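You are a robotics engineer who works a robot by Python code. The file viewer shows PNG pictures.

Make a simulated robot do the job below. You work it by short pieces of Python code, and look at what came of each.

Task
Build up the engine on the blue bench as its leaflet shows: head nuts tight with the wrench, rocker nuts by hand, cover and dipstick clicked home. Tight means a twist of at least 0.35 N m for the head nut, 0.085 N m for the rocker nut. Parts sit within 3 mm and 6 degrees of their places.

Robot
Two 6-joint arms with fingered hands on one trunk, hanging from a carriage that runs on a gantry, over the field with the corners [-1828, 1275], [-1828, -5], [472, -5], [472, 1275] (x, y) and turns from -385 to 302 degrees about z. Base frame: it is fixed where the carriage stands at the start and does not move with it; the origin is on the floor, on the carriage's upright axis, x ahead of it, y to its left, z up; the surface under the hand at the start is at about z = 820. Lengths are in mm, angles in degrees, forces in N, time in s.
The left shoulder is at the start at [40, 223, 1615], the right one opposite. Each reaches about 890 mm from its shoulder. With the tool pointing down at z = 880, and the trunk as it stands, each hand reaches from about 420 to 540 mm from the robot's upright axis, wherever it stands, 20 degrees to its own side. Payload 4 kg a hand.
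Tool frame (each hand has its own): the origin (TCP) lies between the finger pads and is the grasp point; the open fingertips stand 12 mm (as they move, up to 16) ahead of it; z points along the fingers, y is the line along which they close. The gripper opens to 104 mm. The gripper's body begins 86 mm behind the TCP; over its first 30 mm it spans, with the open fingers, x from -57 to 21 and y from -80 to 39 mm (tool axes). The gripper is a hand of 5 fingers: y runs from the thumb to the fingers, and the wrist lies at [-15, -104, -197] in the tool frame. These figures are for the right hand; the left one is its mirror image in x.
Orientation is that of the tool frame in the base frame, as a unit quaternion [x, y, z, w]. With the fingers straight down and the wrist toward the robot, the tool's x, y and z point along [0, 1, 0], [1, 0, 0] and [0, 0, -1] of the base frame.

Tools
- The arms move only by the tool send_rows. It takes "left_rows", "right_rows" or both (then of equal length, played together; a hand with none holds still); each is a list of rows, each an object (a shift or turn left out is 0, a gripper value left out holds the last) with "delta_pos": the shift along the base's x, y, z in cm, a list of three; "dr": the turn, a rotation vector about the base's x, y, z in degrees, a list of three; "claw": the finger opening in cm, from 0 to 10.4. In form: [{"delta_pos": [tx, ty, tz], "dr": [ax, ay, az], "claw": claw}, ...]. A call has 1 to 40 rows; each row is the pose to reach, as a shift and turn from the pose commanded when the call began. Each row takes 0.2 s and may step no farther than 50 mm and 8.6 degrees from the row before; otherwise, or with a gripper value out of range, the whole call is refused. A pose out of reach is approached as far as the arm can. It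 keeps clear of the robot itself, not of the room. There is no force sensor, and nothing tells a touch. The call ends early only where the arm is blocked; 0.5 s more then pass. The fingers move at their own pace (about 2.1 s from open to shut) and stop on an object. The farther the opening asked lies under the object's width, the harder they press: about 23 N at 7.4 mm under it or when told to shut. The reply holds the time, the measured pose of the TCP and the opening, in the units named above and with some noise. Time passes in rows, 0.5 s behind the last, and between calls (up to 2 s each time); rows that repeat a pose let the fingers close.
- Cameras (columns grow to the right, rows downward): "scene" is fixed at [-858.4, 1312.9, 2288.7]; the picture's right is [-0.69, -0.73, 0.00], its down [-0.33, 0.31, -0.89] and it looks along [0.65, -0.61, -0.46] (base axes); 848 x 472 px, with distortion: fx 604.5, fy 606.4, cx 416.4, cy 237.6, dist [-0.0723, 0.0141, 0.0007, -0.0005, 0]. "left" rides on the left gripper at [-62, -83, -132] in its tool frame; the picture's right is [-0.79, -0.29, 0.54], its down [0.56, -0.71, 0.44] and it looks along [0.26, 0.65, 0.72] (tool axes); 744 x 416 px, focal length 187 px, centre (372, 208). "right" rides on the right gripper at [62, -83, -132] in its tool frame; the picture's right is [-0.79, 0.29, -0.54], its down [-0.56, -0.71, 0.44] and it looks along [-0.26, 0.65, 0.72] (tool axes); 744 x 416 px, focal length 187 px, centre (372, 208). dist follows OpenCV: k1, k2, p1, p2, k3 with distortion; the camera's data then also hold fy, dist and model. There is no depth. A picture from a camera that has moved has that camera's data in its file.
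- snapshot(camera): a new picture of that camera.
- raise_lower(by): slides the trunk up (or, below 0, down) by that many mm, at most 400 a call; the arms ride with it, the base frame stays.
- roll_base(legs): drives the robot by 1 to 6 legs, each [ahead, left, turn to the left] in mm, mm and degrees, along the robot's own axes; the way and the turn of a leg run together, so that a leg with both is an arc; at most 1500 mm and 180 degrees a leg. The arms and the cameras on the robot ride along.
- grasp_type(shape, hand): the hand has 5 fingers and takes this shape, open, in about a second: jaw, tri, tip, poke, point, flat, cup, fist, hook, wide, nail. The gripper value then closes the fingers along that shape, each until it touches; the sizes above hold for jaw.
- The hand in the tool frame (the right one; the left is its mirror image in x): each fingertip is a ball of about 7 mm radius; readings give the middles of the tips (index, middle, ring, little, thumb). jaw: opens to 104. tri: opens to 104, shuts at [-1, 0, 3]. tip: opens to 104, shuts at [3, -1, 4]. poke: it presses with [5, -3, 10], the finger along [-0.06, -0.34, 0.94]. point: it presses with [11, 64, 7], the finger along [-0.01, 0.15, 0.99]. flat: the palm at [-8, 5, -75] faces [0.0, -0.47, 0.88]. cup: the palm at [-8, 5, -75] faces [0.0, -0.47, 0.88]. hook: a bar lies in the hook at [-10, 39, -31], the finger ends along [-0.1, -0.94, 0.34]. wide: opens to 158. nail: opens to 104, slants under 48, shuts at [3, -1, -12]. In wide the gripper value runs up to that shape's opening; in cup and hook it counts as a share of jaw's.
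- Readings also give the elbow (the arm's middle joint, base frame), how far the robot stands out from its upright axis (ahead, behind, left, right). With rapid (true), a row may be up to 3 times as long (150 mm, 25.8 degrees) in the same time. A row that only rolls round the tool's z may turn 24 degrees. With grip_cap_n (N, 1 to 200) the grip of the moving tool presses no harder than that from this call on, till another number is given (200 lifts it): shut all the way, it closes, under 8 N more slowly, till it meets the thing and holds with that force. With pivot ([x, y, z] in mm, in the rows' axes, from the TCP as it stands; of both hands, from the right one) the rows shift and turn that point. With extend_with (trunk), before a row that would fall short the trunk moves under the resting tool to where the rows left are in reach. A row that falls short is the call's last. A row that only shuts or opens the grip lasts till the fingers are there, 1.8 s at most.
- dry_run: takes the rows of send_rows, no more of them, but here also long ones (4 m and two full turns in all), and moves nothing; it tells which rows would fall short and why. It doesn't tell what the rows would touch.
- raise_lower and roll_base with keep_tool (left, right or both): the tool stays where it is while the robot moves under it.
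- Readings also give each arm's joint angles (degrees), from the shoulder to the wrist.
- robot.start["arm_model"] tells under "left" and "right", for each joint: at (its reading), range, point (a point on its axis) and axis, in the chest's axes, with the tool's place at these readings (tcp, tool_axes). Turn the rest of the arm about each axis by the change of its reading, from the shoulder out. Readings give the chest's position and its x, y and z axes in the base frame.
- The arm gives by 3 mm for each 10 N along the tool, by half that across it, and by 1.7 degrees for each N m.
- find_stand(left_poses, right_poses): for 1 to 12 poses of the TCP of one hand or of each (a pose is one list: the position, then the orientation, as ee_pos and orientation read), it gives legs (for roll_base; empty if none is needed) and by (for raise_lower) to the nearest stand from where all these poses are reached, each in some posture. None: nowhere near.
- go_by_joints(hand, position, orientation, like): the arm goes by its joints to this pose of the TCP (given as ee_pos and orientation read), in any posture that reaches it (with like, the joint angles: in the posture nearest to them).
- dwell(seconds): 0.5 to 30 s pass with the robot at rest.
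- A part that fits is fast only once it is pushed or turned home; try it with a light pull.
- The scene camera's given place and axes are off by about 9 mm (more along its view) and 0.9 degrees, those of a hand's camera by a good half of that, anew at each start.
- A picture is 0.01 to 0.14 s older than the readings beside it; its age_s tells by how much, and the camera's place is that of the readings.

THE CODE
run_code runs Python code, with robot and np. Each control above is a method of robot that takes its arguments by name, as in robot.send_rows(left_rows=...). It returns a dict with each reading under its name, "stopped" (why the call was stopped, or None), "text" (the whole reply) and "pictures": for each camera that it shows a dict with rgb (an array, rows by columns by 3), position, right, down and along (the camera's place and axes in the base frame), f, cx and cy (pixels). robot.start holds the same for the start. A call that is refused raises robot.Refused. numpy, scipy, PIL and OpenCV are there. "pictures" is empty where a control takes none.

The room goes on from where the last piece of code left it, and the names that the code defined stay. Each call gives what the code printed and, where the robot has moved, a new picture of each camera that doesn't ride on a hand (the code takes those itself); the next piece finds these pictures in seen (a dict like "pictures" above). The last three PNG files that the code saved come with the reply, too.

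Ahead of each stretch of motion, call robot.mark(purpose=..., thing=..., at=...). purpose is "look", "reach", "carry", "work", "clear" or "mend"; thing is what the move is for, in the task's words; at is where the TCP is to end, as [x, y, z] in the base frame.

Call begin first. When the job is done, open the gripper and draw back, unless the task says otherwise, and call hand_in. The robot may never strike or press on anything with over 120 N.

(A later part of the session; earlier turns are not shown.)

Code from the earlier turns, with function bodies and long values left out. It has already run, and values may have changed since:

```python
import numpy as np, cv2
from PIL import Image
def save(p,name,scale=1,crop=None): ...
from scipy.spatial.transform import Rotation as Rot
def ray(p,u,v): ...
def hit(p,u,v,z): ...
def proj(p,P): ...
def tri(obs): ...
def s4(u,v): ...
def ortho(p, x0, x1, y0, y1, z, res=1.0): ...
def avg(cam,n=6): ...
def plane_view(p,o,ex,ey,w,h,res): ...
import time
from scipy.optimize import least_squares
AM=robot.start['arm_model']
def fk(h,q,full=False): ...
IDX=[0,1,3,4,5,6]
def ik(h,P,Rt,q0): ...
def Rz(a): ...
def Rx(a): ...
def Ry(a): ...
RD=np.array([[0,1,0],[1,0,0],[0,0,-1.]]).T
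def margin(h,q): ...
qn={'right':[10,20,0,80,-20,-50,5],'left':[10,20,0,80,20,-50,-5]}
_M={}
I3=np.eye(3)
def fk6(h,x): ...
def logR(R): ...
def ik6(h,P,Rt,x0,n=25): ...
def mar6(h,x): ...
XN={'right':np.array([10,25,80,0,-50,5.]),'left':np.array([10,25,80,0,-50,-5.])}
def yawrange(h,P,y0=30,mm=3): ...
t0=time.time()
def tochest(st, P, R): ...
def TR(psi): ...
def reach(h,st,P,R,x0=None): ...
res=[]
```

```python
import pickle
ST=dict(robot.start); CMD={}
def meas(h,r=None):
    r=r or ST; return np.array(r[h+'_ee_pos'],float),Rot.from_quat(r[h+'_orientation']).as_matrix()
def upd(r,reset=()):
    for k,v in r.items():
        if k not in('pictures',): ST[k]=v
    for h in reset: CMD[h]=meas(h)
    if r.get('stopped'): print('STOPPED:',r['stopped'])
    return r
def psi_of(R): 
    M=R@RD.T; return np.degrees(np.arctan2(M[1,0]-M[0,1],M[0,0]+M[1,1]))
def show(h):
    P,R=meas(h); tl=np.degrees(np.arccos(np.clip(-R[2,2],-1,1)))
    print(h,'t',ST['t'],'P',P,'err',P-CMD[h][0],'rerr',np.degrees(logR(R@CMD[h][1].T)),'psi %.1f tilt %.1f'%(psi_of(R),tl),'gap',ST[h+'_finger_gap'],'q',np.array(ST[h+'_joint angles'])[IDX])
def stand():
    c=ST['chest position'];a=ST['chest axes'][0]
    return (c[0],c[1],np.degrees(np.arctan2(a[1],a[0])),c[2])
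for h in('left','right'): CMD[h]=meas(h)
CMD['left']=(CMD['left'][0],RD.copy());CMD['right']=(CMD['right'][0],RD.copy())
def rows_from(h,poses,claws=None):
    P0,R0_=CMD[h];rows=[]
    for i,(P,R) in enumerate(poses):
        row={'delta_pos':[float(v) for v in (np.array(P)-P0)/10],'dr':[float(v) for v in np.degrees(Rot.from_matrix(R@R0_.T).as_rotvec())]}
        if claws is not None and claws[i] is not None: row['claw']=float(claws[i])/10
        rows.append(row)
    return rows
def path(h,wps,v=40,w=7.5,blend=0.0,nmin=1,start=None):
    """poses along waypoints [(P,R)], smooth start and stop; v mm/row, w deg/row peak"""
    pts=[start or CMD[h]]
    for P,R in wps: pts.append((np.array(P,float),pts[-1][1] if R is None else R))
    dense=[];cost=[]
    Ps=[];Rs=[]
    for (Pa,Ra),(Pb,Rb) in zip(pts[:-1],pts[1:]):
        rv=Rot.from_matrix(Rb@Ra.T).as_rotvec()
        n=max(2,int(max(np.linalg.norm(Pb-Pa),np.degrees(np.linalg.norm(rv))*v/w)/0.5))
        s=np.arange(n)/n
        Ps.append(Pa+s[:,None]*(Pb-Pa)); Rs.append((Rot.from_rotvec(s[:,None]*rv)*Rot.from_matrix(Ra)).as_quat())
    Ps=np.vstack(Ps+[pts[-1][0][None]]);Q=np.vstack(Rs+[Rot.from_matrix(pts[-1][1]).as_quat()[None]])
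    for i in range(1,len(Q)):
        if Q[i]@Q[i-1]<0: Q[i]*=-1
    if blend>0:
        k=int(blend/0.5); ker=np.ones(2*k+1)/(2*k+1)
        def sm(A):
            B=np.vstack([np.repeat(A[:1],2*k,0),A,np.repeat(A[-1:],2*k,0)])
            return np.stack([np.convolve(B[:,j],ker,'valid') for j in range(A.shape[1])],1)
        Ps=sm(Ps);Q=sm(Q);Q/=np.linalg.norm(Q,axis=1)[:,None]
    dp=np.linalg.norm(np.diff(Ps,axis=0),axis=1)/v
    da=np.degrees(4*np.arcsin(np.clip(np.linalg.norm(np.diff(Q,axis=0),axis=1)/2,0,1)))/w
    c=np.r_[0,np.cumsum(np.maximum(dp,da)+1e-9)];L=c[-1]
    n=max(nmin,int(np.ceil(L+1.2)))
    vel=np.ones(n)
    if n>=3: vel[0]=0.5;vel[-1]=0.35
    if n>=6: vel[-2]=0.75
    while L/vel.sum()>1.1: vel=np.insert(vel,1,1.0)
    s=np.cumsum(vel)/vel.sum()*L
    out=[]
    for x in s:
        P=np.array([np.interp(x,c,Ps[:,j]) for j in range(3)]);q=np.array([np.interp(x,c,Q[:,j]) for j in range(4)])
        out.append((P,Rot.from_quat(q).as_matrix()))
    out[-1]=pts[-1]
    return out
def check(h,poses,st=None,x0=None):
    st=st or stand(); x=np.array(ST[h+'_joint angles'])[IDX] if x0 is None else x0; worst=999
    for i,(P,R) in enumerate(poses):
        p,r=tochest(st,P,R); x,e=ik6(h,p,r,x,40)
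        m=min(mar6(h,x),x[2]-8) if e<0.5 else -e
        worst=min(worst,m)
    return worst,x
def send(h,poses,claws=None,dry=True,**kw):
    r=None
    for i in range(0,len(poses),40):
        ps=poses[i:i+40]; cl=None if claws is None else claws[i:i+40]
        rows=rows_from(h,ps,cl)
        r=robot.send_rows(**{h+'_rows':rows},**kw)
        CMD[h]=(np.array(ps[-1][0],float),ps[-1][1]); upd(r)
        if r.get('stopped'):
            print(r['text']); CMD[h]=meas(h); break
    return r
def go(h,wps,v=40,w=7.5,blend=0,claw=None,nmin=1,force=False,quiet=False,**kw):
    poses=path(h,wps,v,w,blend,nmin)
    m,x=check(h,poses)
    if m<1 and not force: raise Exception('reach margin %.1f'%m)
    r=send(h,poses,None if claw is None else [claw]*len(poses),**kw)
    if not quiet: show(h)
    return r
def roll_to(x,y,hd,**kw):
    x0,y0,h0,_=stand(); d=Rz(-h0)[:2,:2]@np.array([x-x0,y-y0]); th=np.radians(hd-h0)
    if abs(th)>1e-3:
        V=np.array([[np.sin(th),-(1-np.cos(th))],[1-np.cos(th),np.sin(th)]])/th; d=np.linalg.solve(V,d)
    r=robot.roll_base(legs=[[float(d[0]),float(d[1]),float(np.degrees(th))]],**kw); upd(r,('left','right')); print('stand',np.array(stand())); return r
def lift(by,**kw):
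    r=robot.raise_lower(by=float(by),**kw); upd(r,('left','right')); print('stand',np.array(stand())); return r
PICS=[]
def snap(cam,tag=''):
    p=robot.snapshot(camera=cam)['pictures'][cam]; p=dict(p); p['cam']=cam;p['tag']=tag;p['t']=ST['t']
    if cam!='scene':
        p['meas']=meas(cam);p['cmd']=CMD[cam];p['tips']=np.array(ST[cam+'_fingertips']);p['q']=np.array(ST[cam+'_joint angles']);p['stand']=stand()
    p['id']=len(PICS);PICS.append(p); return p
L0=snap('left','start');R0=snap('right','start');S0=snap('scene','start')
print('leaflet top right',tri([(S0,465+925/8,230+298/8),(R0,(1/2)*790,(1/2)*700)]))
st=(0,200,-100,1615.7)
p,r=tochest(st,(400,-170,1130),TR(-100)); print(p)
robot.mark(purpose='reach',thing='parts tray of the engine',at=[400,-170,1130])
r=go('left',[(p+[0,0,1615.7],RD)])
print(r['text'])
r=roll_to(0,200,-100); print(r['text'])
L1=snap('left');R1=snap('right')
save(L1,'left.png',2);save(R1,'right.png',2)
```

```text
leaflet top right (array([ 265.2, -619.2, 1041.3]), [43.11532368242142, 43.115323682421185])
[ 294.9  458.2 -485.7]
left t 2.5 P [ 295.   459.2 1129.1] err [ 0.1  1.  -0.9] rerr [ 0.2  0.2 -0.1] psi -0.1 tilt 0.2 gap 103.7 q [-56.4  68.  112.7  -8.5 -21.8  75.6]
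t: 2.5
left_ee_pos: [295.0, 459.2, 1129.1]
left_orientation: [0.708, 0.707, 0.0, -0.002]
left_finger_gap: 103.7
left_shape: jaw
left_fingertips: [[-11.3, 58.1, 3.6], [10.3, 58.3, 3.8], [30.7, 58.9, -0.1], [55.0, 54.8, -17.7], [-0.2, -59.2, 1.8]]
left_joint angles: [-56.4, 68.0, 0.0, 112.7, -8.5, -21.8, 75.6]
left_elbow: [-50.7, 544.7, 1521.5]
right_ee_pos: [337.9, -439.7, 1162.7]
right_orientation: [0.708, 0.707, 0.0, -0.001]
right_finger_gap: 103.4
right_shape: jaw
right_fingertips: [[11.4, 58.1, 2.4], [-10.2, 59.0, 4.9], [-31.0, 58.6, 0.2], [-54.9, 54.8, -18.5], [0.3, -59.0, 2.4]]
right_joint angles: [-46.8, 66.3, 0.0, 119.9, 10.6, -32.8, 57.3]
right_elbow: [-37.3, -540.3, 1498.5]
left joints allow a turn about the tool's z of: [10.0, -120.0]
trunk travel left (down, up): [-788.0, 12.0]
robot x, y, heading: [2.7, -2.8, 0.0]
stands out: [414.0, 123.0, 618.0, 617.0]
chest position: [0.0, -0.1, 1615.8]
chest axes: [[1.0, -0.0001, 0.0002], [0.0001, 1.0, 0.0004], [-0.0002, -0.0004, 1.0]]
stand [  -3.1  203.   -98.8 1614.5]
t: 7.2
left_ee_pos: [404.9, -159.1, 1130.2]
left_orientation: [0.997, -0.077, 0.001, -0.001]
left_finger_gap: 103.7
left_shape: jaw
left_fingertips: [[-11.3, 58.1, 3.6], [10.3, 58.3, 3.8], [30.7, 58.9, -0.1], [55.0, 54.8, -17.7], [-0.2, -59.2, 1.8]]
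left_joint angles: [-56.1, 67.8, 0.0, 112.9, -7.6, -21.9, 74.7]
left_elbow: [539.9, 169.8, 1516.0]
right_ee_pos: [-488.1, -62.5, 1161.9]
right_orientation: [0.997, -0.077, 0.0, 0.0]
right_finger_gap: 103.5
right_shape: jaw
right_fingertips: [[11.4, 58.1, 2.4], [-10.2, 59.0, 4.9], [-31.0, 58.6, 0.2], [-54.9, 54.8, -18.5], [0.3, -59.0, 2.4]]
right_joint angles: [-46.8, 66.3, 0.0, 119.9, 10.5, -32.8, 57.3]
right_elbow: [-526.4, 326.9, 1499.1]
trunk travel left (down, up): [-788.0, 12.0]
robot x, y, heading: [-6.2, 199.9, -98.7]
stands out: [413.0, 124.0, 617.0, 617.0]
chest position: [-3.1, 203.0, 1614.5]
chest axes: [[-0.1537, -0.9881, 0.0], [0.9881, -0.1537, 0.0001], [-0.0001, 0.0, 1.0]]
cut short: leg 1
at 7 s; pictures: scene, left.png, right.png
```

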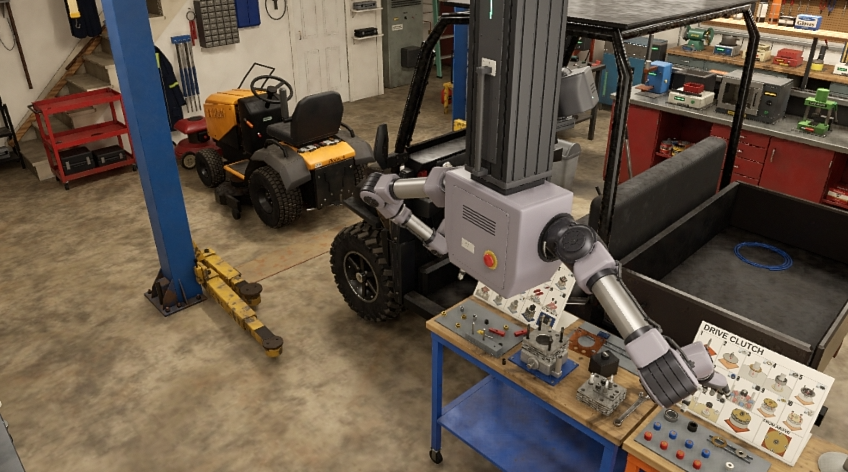

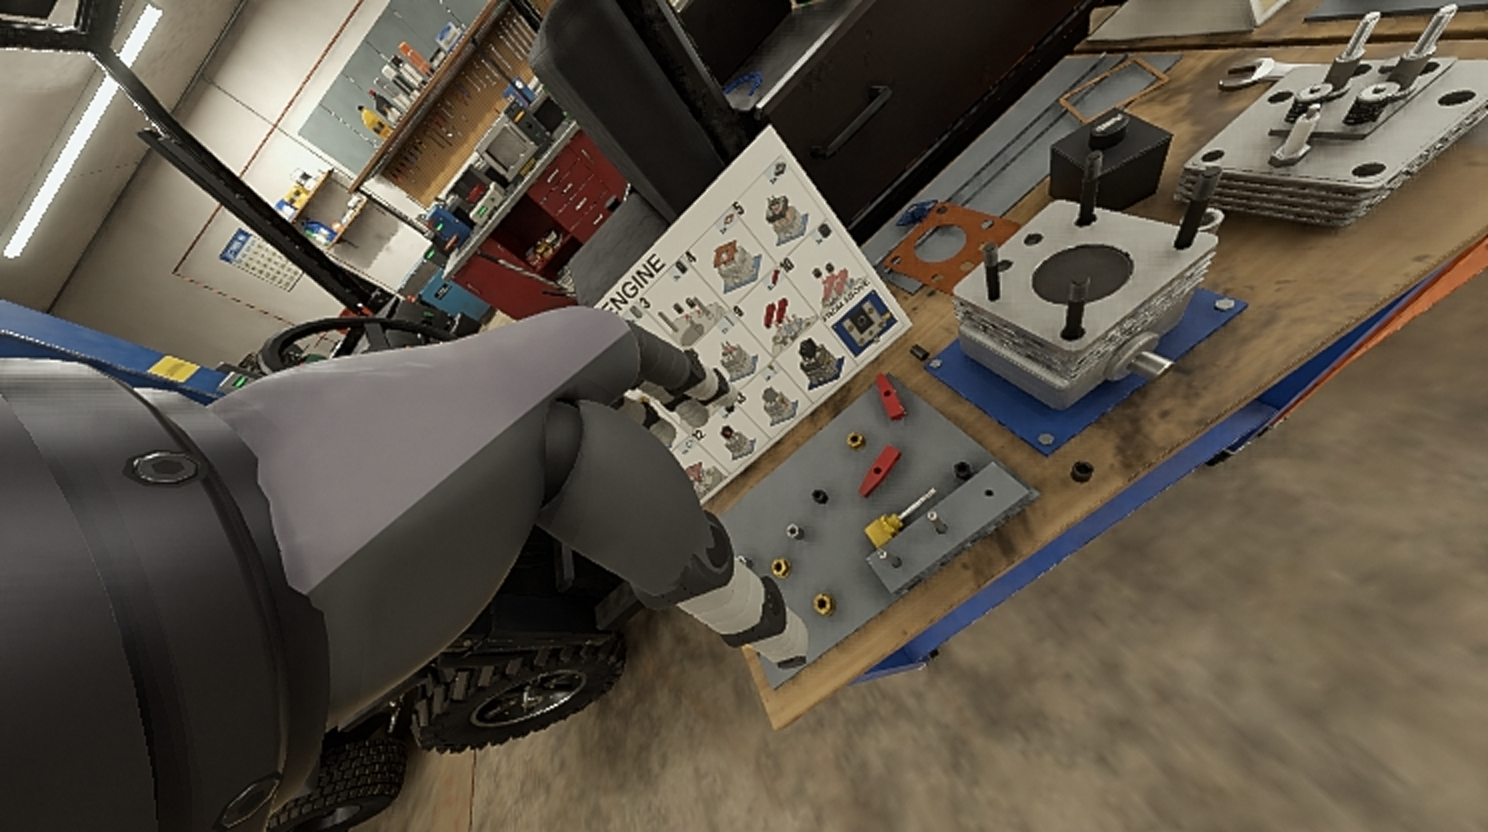

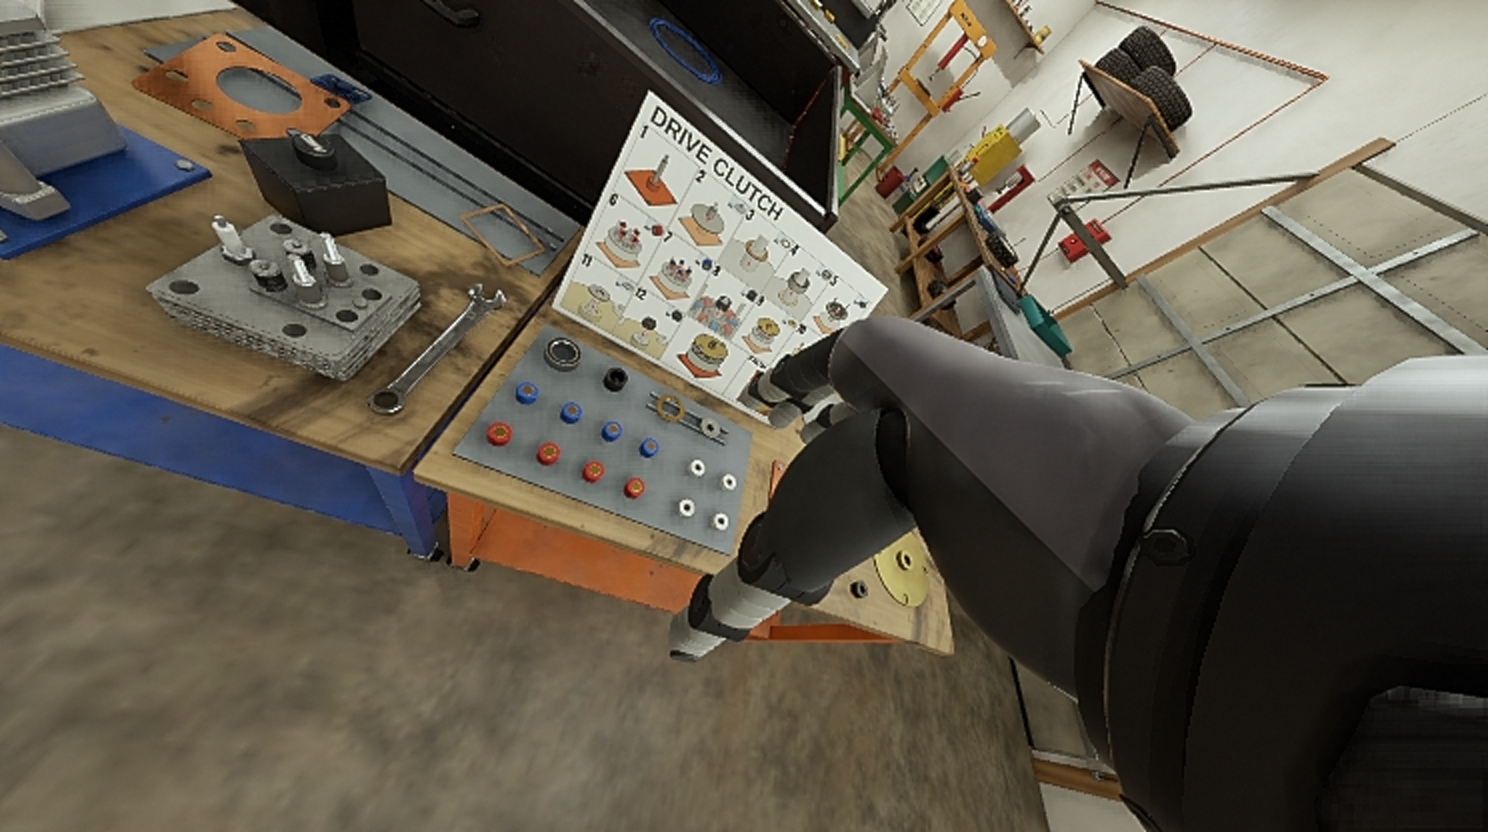

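```python
def H(u,v): return u/2-0.25,v/2-0.25
pairs=dict(sleeve1=((507,396),(795,531)),nutA=((450,349),(824,603)),nutB=((514,366),(781,567)),nutC=((462,512),(855,440)),blk1=((491,438),(820,495)),blk2=((279,511),(963,468)),
 hole=((225,485),(989,493)),bolt1=((124,595),(1046,439)),bolt2=((346,671),(937,363)),tap1=((52,558),(1083,469)),tap2=((385,686),(920,353)),corner=((473,275),(777,729)),trayc=((485,292),(778,688)),leafbr=((413,741),(913,327)),rod1=((348,364),(883,555)),rod2=((279,408),(933,516)),studbase=((112,755),(994,295)))
for k,(a,b) in pairs.items():
    X,e=tri([(R0,*H(*a)),(L1,*H(*b))]); print(k,X,np.array(e))
print('leaf top right',tri([(S0,465+925/8,230+298/8),(L1,*H(770,126))]))
save(L1,'a.png',5,(420,0,744,250))
```

```text
sleeve1 [ 469.5 -261.1  851.8] [0.9 0.9]
nutA [ 486.  -181.6  844.4] [0.5 0.5]
nutB [ 509.4 -240.4  846. ] [0.2 0.2]
nutC [ 345.3 -307.   844.8] [0.9 0.9]
blk1 [ 420.7 -279.1  846.6] [0.8 0.8]
blk2 [ 286.4 -203.3  845.6] [0.5 0.5]
hole [ 288.  -168.4  853.1] [0.7 0.7]
bolt1 [ 211.9 -180.6  835.8] [0.2 0.2]
bolt2 [ 212.9 -319.5  839.5] [1. 1.]
tap1 [ 217.7 -141.1  844.1] [0.6 0.6]
tap2 [ 212.5 -348.6  835.4] [0.5 0.5]
corner [ 602.6 -118.1  828.3] [0.8 0.8]
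trayc [ 583.3 -146.6  833.8] [1.8 1.8]
leafbr [ 188.3 -390.2  831. ] [0.7 0.7]
rod1 [ 396.8 -167.8  900.6] [1.7 1.7]
rod2 [ 341.7 -168.4  901.2] [1.1 1.1]
studbase [ 167.8 -276.9  938.2] [2.1 2.1]
leaf top right (array([ 184.5, -554.4, 1098.3]), [15.31189942613662, 15.311899426136623])
at 7 s; pictures: a.png
```

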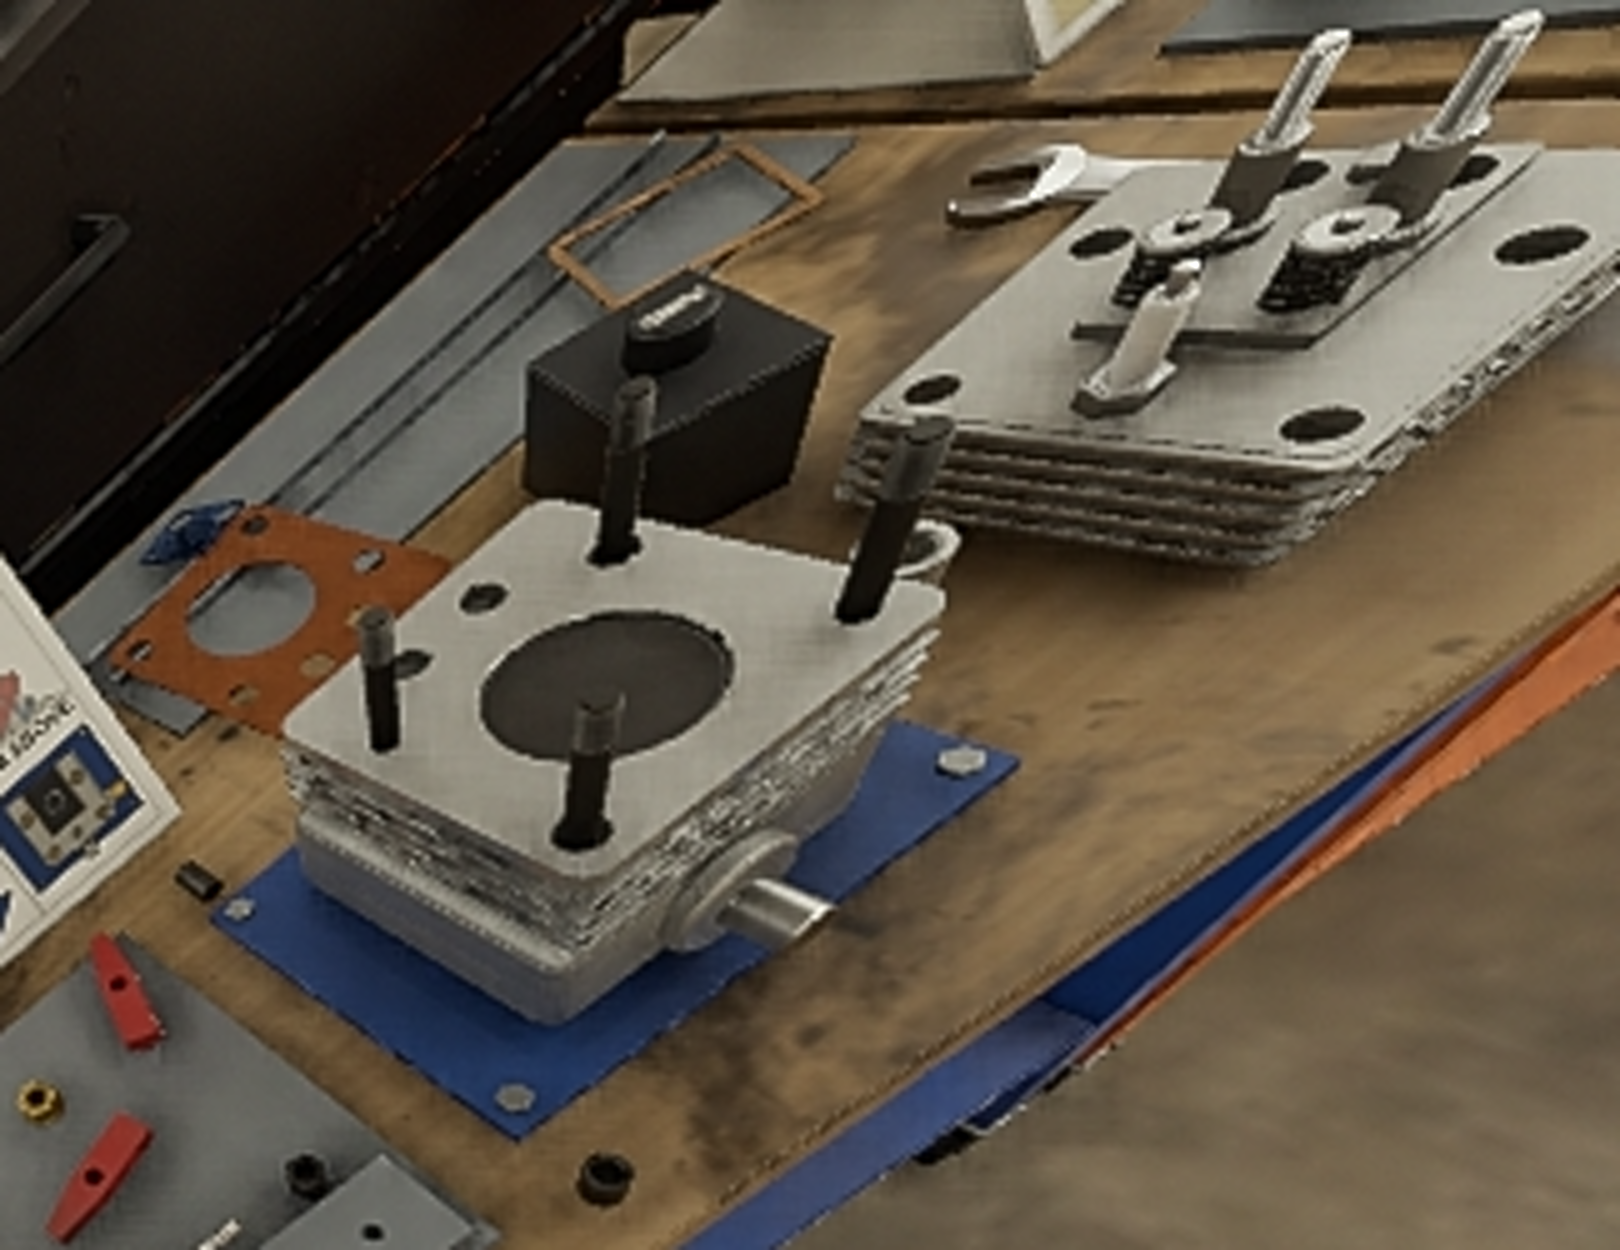

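```python
robot.mark(purpose='reach',thing='dowel sleeve',at=[480,-262,930])
r=lift(-100)
L2=snap('left');R2=snap('right')
r=robot.grasp_type(shape='tri',hand='left');upd(r);print(ST['left_fingertips'],ST['left_finger_gap'])
CMD['left']=(CMD['left'][0],TR(psi_of(CMD['left'][1])))
r=go('left',[((490,-262,960),TR(-55))],claw=40)
print(ST['left_fingertips'])
L3=snap('left')
save(L2,'a.png',2);save(L3,'b.png',2)
```

```text
stand [  -1.5  203.   -98.9 1515. ]
[[-11.3, 58.1, 3.6], [10.3, 58.3, 3.8], [25.9, -7.4, -50.0], [41.7, -10.9, -56.0], [-0.2, -59.2, 1.8]] 103.8
left t 12.0 P [ 489.3 -261.6  960.2] err [-0.7  0.4  0.2] rerr [ 0.1  0.3 -0.1] psi -55.1 tilt 0.3 gap 40.5 q [-14.2  34.9  88.    3.4 -49.9  58.2]
[[-8.6, 26.9, 3.7], [10.1, 26.6, 3.6], [25.7, -6.9, -55.1], [42.1, -9.6, -61.6], [-0.5, -27.9, 3.5]]
at 12 s; pictures: scene, a.png, b.png
```

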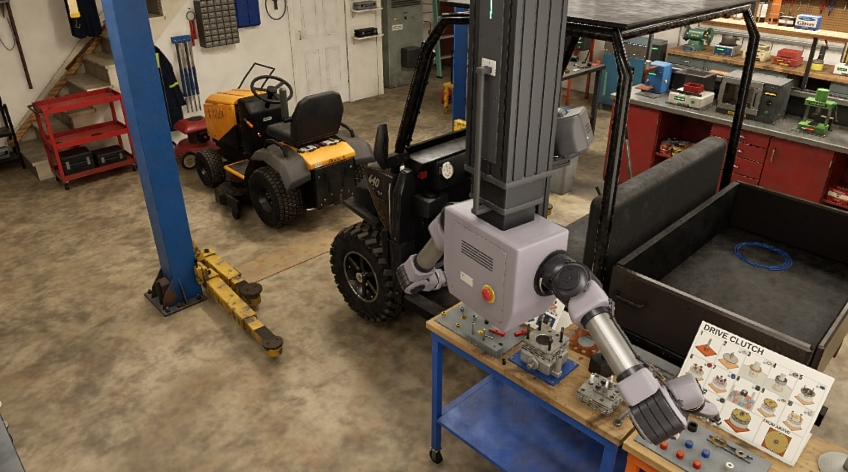

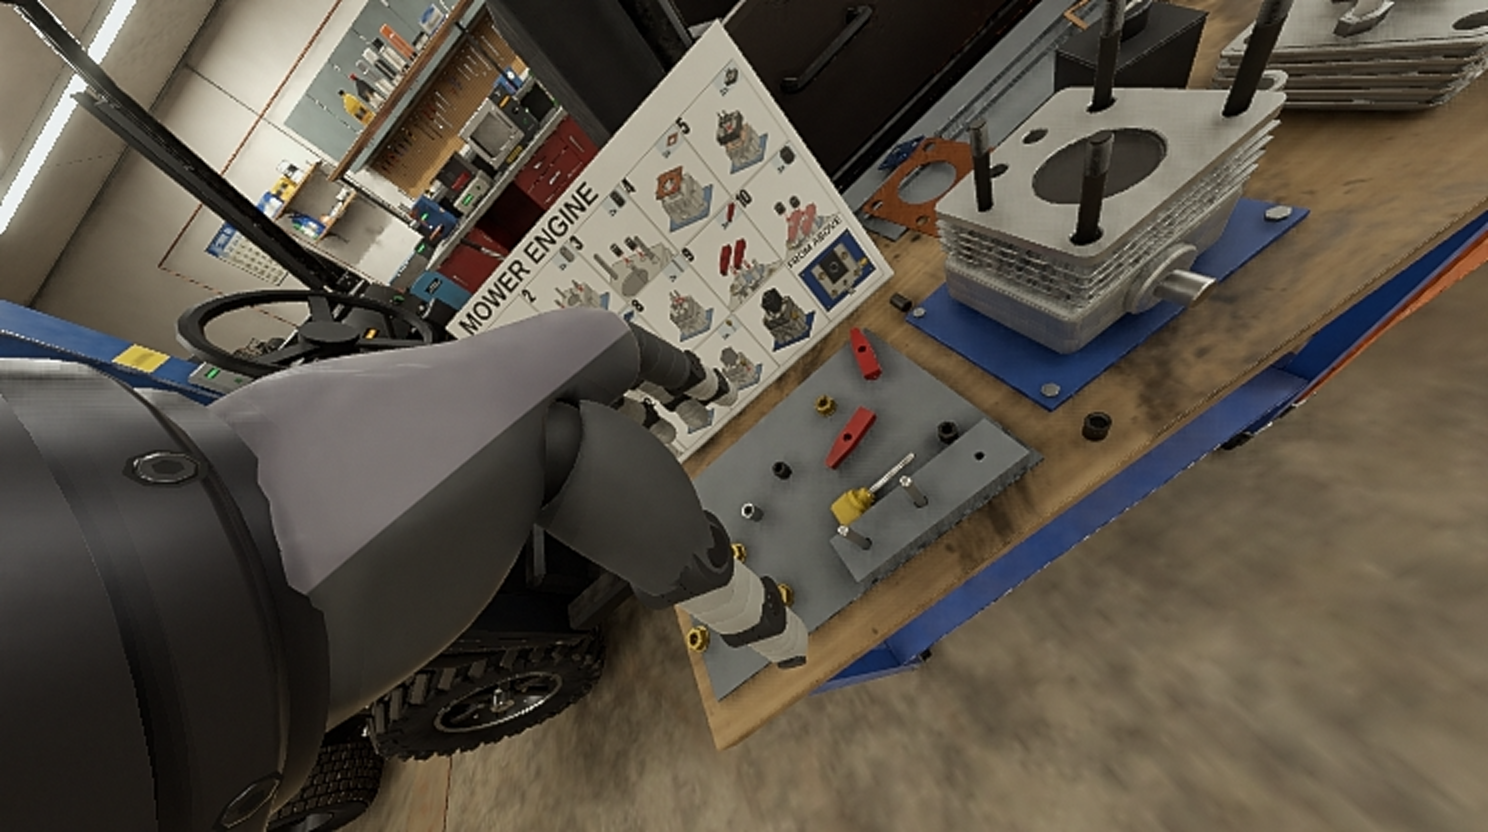

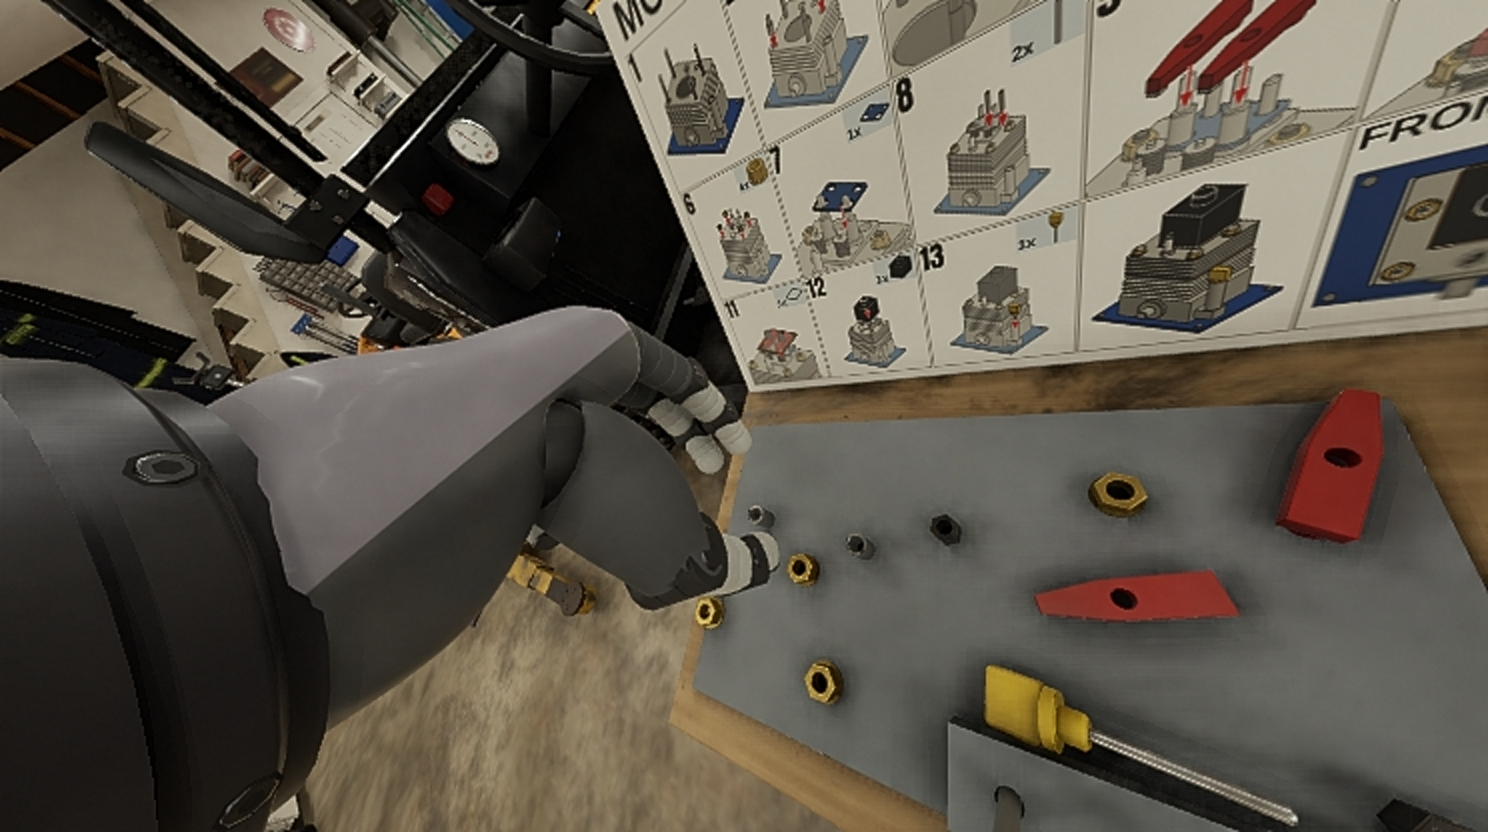

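```python
bl,e=tri([(L3,*H(750,391)),(R0,*H(642,395))]);print(bl,e)
br,e=tri([(L2,*H(893,273)),(R0,*H(413,741))]);print(br,e)
trr,e=tri([(L2,*H(720,18)),(L1,*H(770,126))]);print(trr,e)
ex=(br-bl)/np.linalg.norm(br-bl);up=trr-br;up-=ex*(up@ex);Hh=np.linalg.norm(up);up/=Hh;print(Hh,np.linalg.norm(br-bl),up)
Image.fromarray(plane_view(L3,bl+up*270-ex*5,ex,-up,250,275,0.2)).save('a.png')
Image.fromarray(plane_view(L3,bl+up*200+ex*200,ex,-up,220,205,0.17)).save('b.png')
Image.fromarray(plane_view(L2,bl+up*285+ex*60,ex,-up,360,200,0.24)).save('c.png')
```

```text
[ 580.6 -382.3  851.5] [4.879429421338959, 4.879429421338983]
[ 189.1 -390.3  833.5] [0.27205132654095665, 0.272051326541018]
[ 180.8 -545.2 1085.8] [0.9740026691109328, 0.9740026691109618]
296.17887150755655 391.95056028706165 [-0.  -0.5  0.9]
at 12 s; pictures: a.png, b.png, c.png
```

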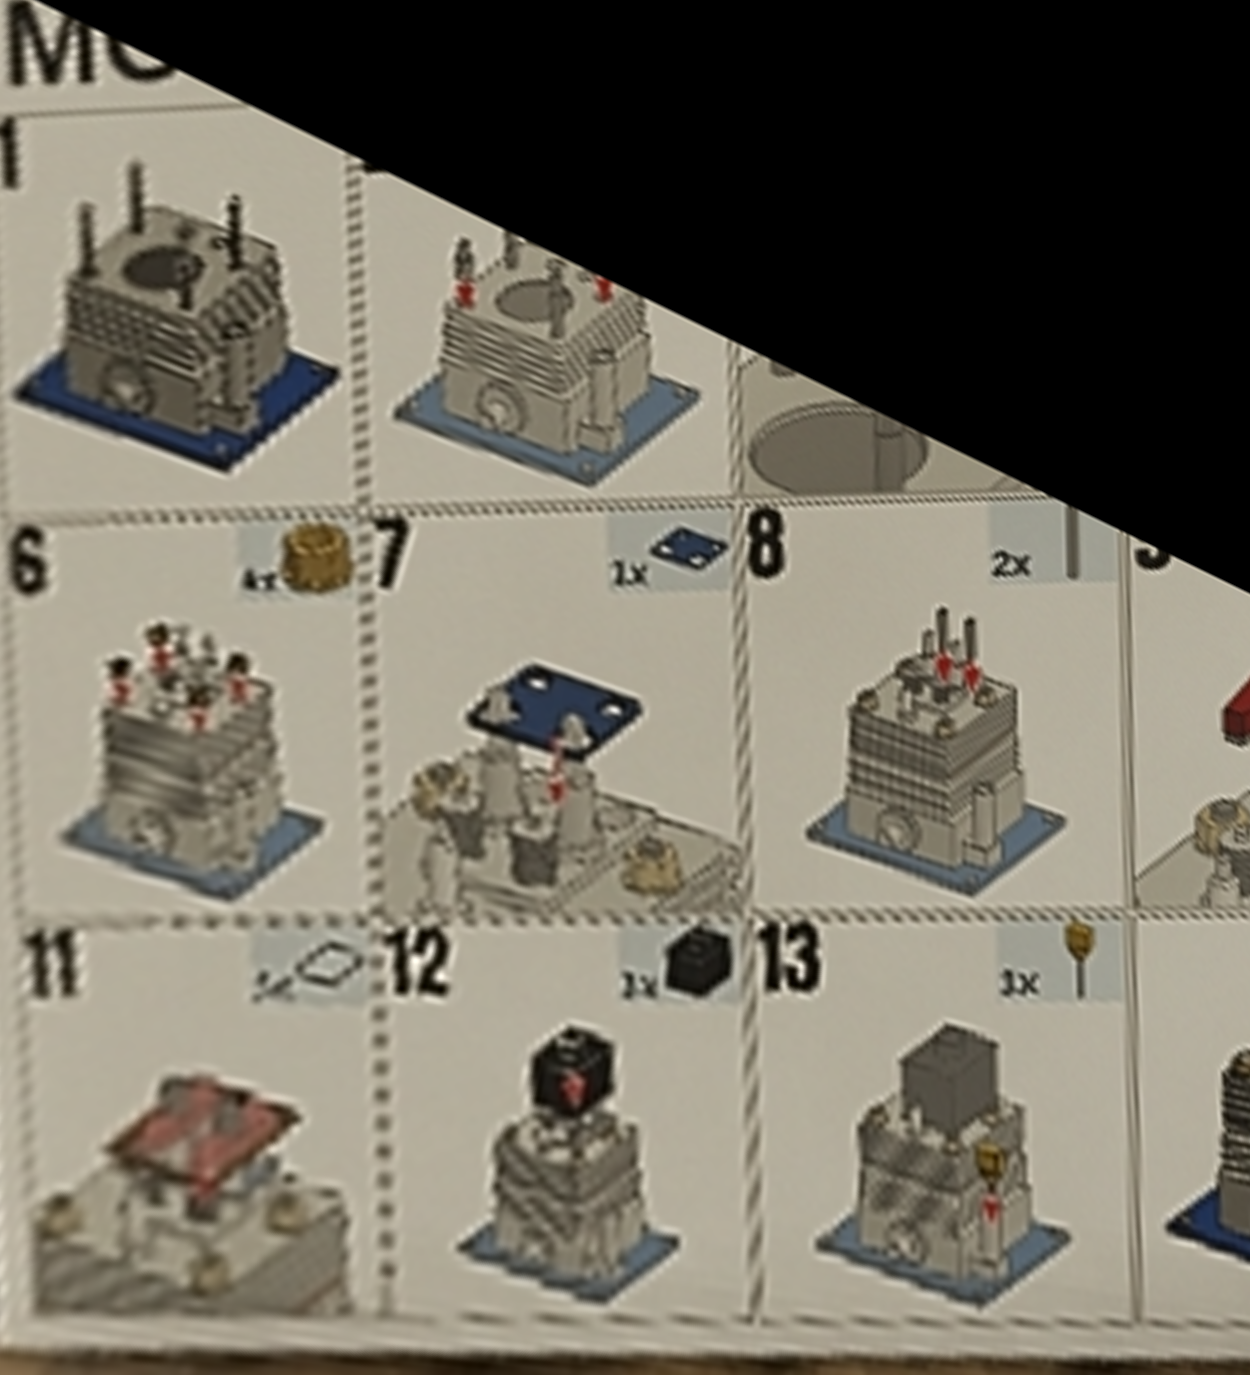

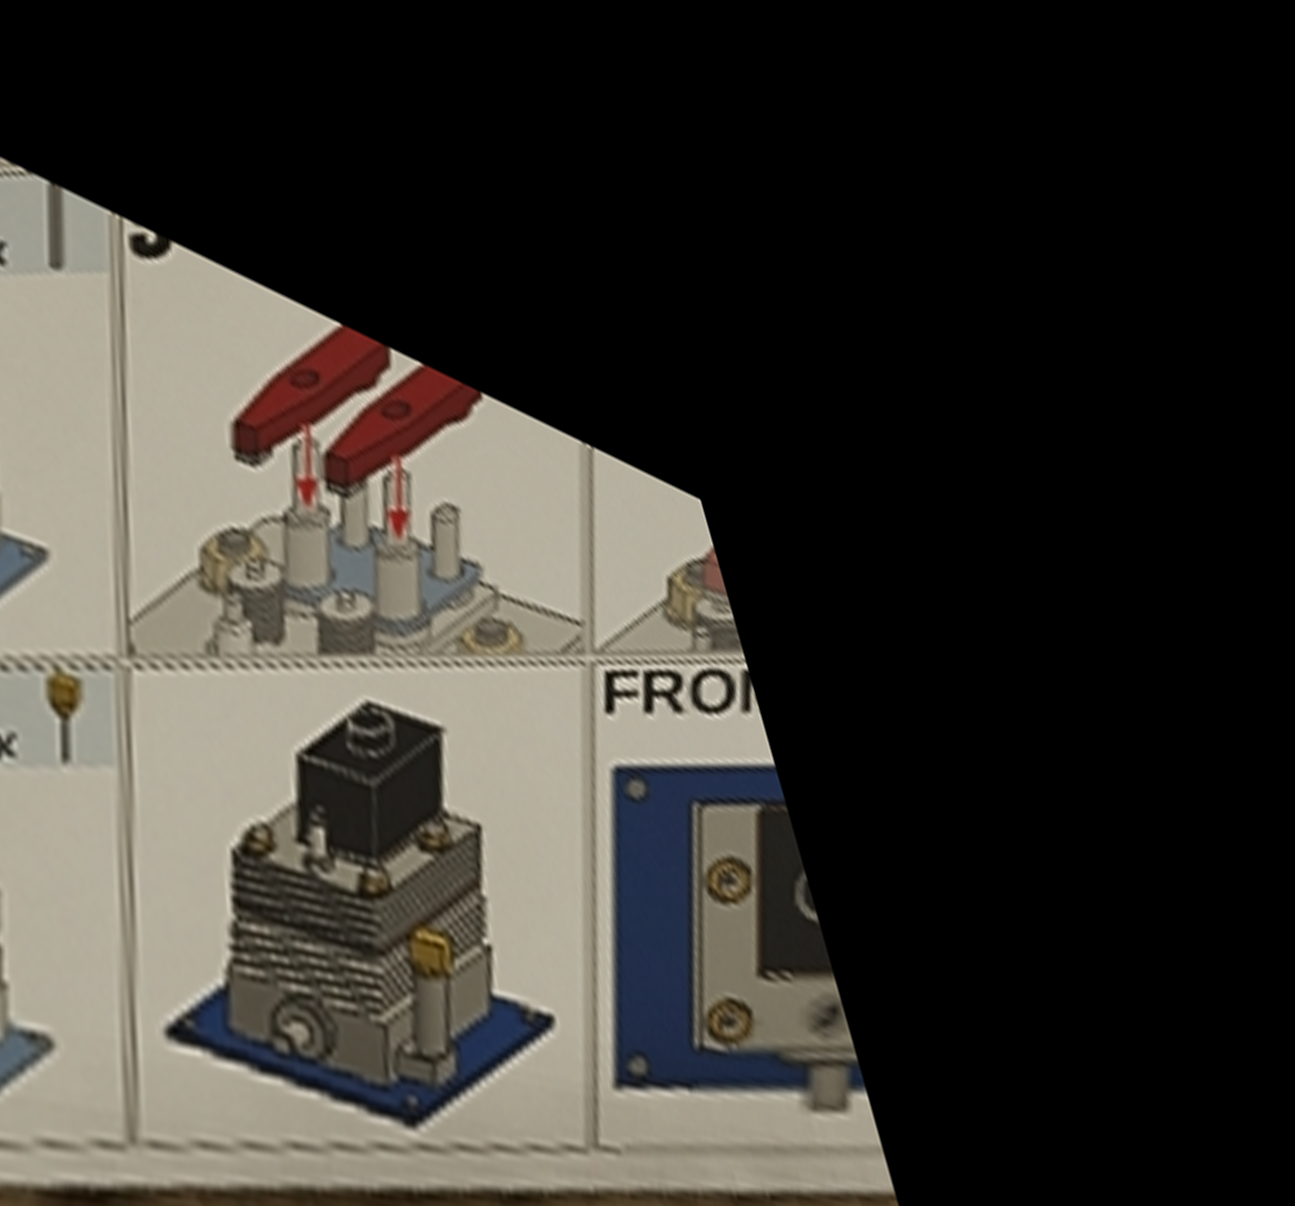

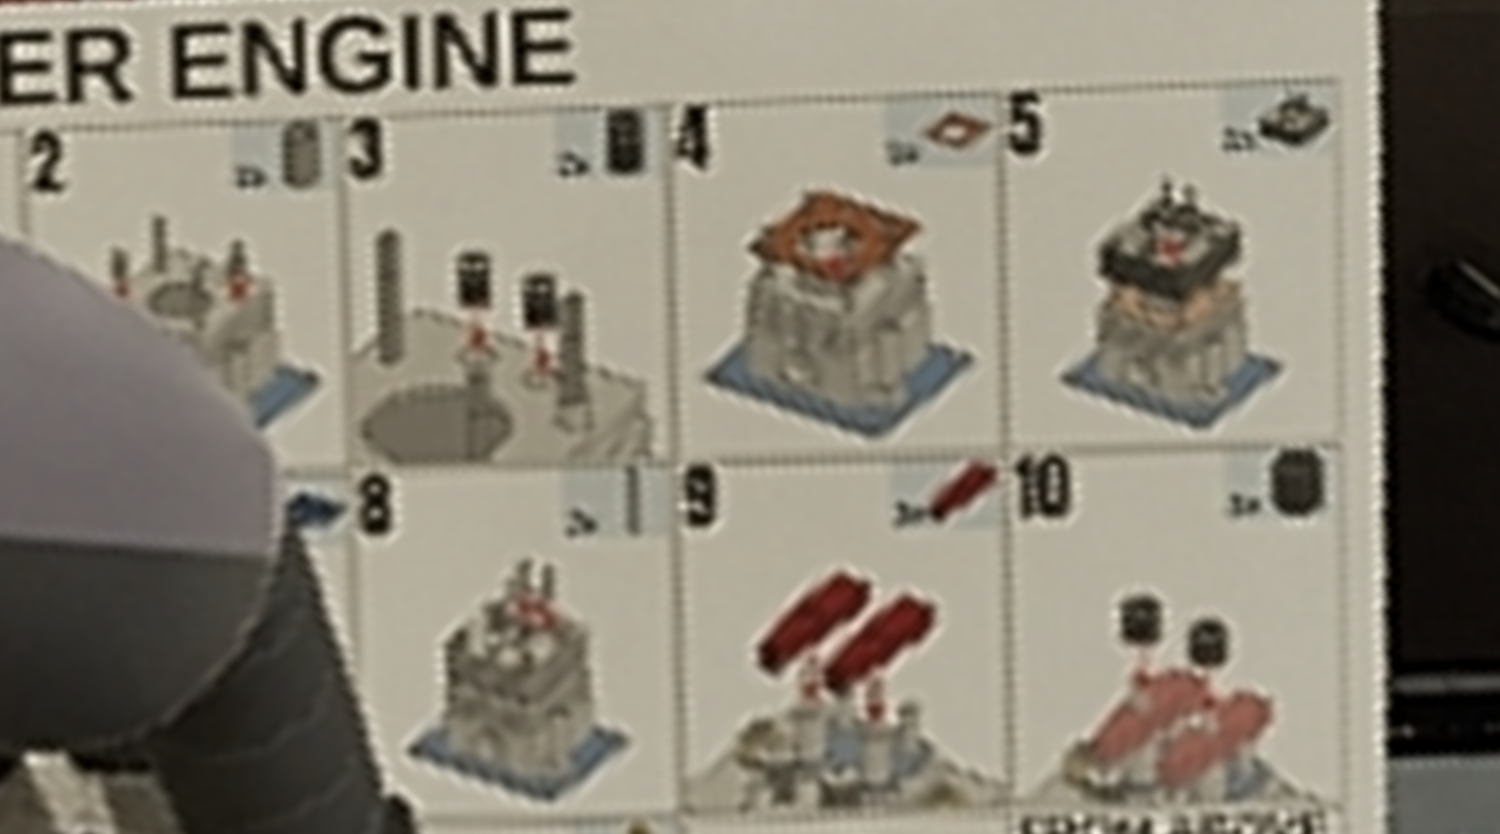

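```python
CAL={'left':np.zeros(6),'right':np.zeros(6)}
def camR(p): return np.stack([p['right'],p['down'],p['along']],1)
def orthon(R):
    U,_,Vt=np.linalg.svd(R);return U@Vt
for p in PICS:
    if p['cam']!='scene': p['nomR']=orthon(camR(p));p['nomP']=np.array(p['position'],float);p['d']=np.zeros(6)
def expR(v): return Rot.from_rotvec(np.radians(v)).as_matrix()
def campose(p,cal=None,d=None):
    cal=CAL[p['cam']] if cal is None else cal; d=p['d'] if d is None else d
    R=p['nomR']@expR(cal[3:]);P=p['nomP']+p['nomR']@cal[:3]
    return P+d[:3],expR(d[3:])@R
def apply_cal():
    for p in PICS:
        if p['cam']!='scene':
            P,R=campose(p);p['position']=P;p['right'],p['down'],p['along']=R.T
def snap(cam,tag=''):
    p=robot.snapshot(camera=cam)['pictures'][cam]; p=dict(p); p['cam']=cam;p['tag']=tag;p['t']=ST['t']
    if cam!='scene':
        p['meas']=meas(cam);p['cmd']=CMD[cam];p['tips']=np.array(ST[cam+'_fingertips']);p['q']=np.array(ST[cam+'_joint angles']);p['stand']=stand()
        p['nomR']=orthon(camR(p));p['nomP']=np.array(p['position'],float);p['d']=np.zeros(6)
        P,R=campose(p);p['position']=P;p['right'],p['down'],p['along']=R.T
    p['id']=len(PICS);PICS.append(p); return p
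hm=np.full((416,744),255,np.uint8)
cv2.fillPoly(hm,[np.array([(0,170),(110,185),(290,143),(325,150),(385,190),(390,250),(415,340),(385,345),(290,310),(160,385),(140,416),(0,416)])],0)
HM={'left':hm,'right':hm[:,::-1].copy()}
def pmap(p,o,ex,ey,w,h,res):
    A,B=np.meshgrid(np.arange(0,w,res),np.arange(0,h,res))
    P=np.array(o)+A.reshape(-1,1)*np.array(ex)+B.reshape(-1,1)*np.array(ey)
    uv=proj(p,P).reshape(*A.shape,2).astype(np.float32)
    front=((P-p['position'])@p['along']>20).reshape(A.shape)
    uv[~front]=-50
    im=cv2.remap(p['rgb'],uv[...,0],uv[...,1],cv2.INTER_CUBIC)
    m=cv2.remap(HM[p['cam']],uv[...,0],uv[...,1],cv2.INTER_NEAREST)>0
    du=np.gradient(uv,axis=1);dv=np.gradient(uv,axis=0)
    a=(du**2).sum(-1);b=(du*dv).sum(-1);c=(dv**2).sum(-1)
    smin=np.sqrt(np.maximum((a+c)/2-np.sqrt(((a-c)/2)**2+b*b),1e-6))
    return im,m,smin
PL={'table':dict(o=np.array([-700,-115,828.]),ex=np.array([1.,0,0]),ey=np.array([0,-1.,0]),w=1310,h=480,res=1.0),
    'leaf':dict(o=np.array([600,-545,1085.]),ex=np.array([-1.,0,0]),ey=np.array([0,0.52,-0.854]),w=420,h=295,res=0.8)}
def gray(im): return cv2.cvtColor(im,cv2.COLOR_RGB2GRAY).astype(np.float32)
def woodmask(im):
    h=cv2.cvtColor(cv2.GaussianBlur(im,(0,0),1),cv2.COLOR_RGB2HSV)
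    return (h[...,0]>=12)&(h[...,0]<=21)&(h[...,1]>50)&(h[...,1]<165)&(h[...,2]>35)
def match_plane(pa,pb,name,half=14,srch=12,thr=0.85):
    pl=PL[name];args=[pl[k] for k in('o','ex','ey','w','h','res')]
    ia,ma,sa=pmap(pa,*args);ib,mb,sb=pmap(pb,*args)
    m=ma&mb&(sa>0.2)&(sb>0.2)
    if name=='table': m&=woodmask(ia)
    m=cv2.erode(m.astype(np.uint8),np.ones((2*half+1,2*half+1),np.uint8),borderValue=0)
    if m.sum()<10: return np.zeros((0,4))
    ga=cv2.GaussianBlur(gray(ia),(0,0),1.5);gb=cv2.GaussianBlur(gray(ib),(0,0),1.5)
    pts=cv2.goodFeaturesToTrack(ga,150,0.02,half*0.8,mask=m,blockSize=half)
    out=[]
    if pts is None: return np.zeros((0,4))
    for x,y in pts[:,0].astype(int):
        k=half+srch
        if x<k or y<k or x+k>=ga.shape[1] or y+k>=ga.shape[0]: continue
        c=cv2.matchTemplate(gb[y-k:y+k+1,x-k:x+k+1],ga[y-half:y+half+1,x-half:x+half+1],cv2.TM_CCOEFF_NORMED)
        j,i=np.unravel_index(c.argmax(),c.shape)
        if c[j,i]<thr or min(i,j)==0 or max(i,j)==2*srch: continue
        g=np.array([c[j,i+1]-c[j,i-1],c[j+1,i]-c[j-1,i]])/2
        Hs=np.array([[c[j,i+1]-2*c[j,i]+c[j,i-1],(c[j+1,i+1]-c[j+1,i-1]-c[j-1,i+1]+c[j-1,i-1])/4],[0,c[j+1,i]-2*c[j,i]+c[j-1,i]]]);Hs[1,0]=Hs[0,1]
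        ev=np.linalg.eigvalsh(-Hs)
        if ev[0]<0.006: continue
        dd=-np.linalg.solve(Hs,g)
        if np.abs(dd).max()>1: continue
        W=lambda x,y: pl['o']+pl['res']*(x*pl['ex']+y*pl['ey'])
        out.append(np.r_[proj(pa,W(x,y))[0],proj(pb,W(x+i-srch+dd[0],y+j-srch+dd[1]))[0]])
    return np.array(out).reshape(-1,4)
MATCH={}
def add_matches(ids,others=None,names=('table','leaf'),**kw):
    for a in ids:
        for b in (others or ids):
            if b==a or (others is None and b<a): continue
            for n in names:
                m=match_plane(PICS[a],PICS[b],n,**kw)
                if len(m)>=4: MATCH[(a,b,n)]=m
ids=[p['id'] for p in (R0,L1,R1,L2,R2,L3)]
t0=time.time();add_matches(ids);print({k:len(v) for k,v in MATCH.items()},time.time()-t0)
for p in PICS:
    if p['cam']!='scene':
        P,R=p['meas'];print(p['cam'],R.T@(p['nomP']-P),np.round(Rot.from_matrix(R.T@p['nomR']).as_rotvec(degrees=True),2).tolist())
```

```text
{(1, 3, 'table'): 5, (1, 3, 'leaf'): 81, (1, 5, 'leaf'): 89, (1, 7, 'leaf'): 59, (3, 4, 'table'): 10, (3, 5, 'table'): 19, (3, 5, 'leaf'): 112, (3, 6, 'table'): 8, (3, 7, 'leaf'): 38, (4, 6, 'table'): 37, (5, 7, 'leaf'): 44} 6.562128782272339
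left [ -61.6  -83.8 -131.2] [-34.99, -47.51, -140.82]
right [  61.1  -83.8 -131.7] [-34.98, 47.6, 140.74]
left [ -63.1  -83.5 -132.4] [-35.11, -47.63, -140.71]
right [  61.7  -82.9 -133.2] [-34.97, 47.54, 140.81]
left [ -62.2  -83.6 -132.7] [-35.07, -47.6, -140.75]
right [  61.7  -83.3 -132.6] [-35.02, 47.44, 140.83]
left [ -61.1  -82.6 -133.2] [-34.98, -47.44, -140.81]
at 12 s; pictures: none, as the robot has not moved
```

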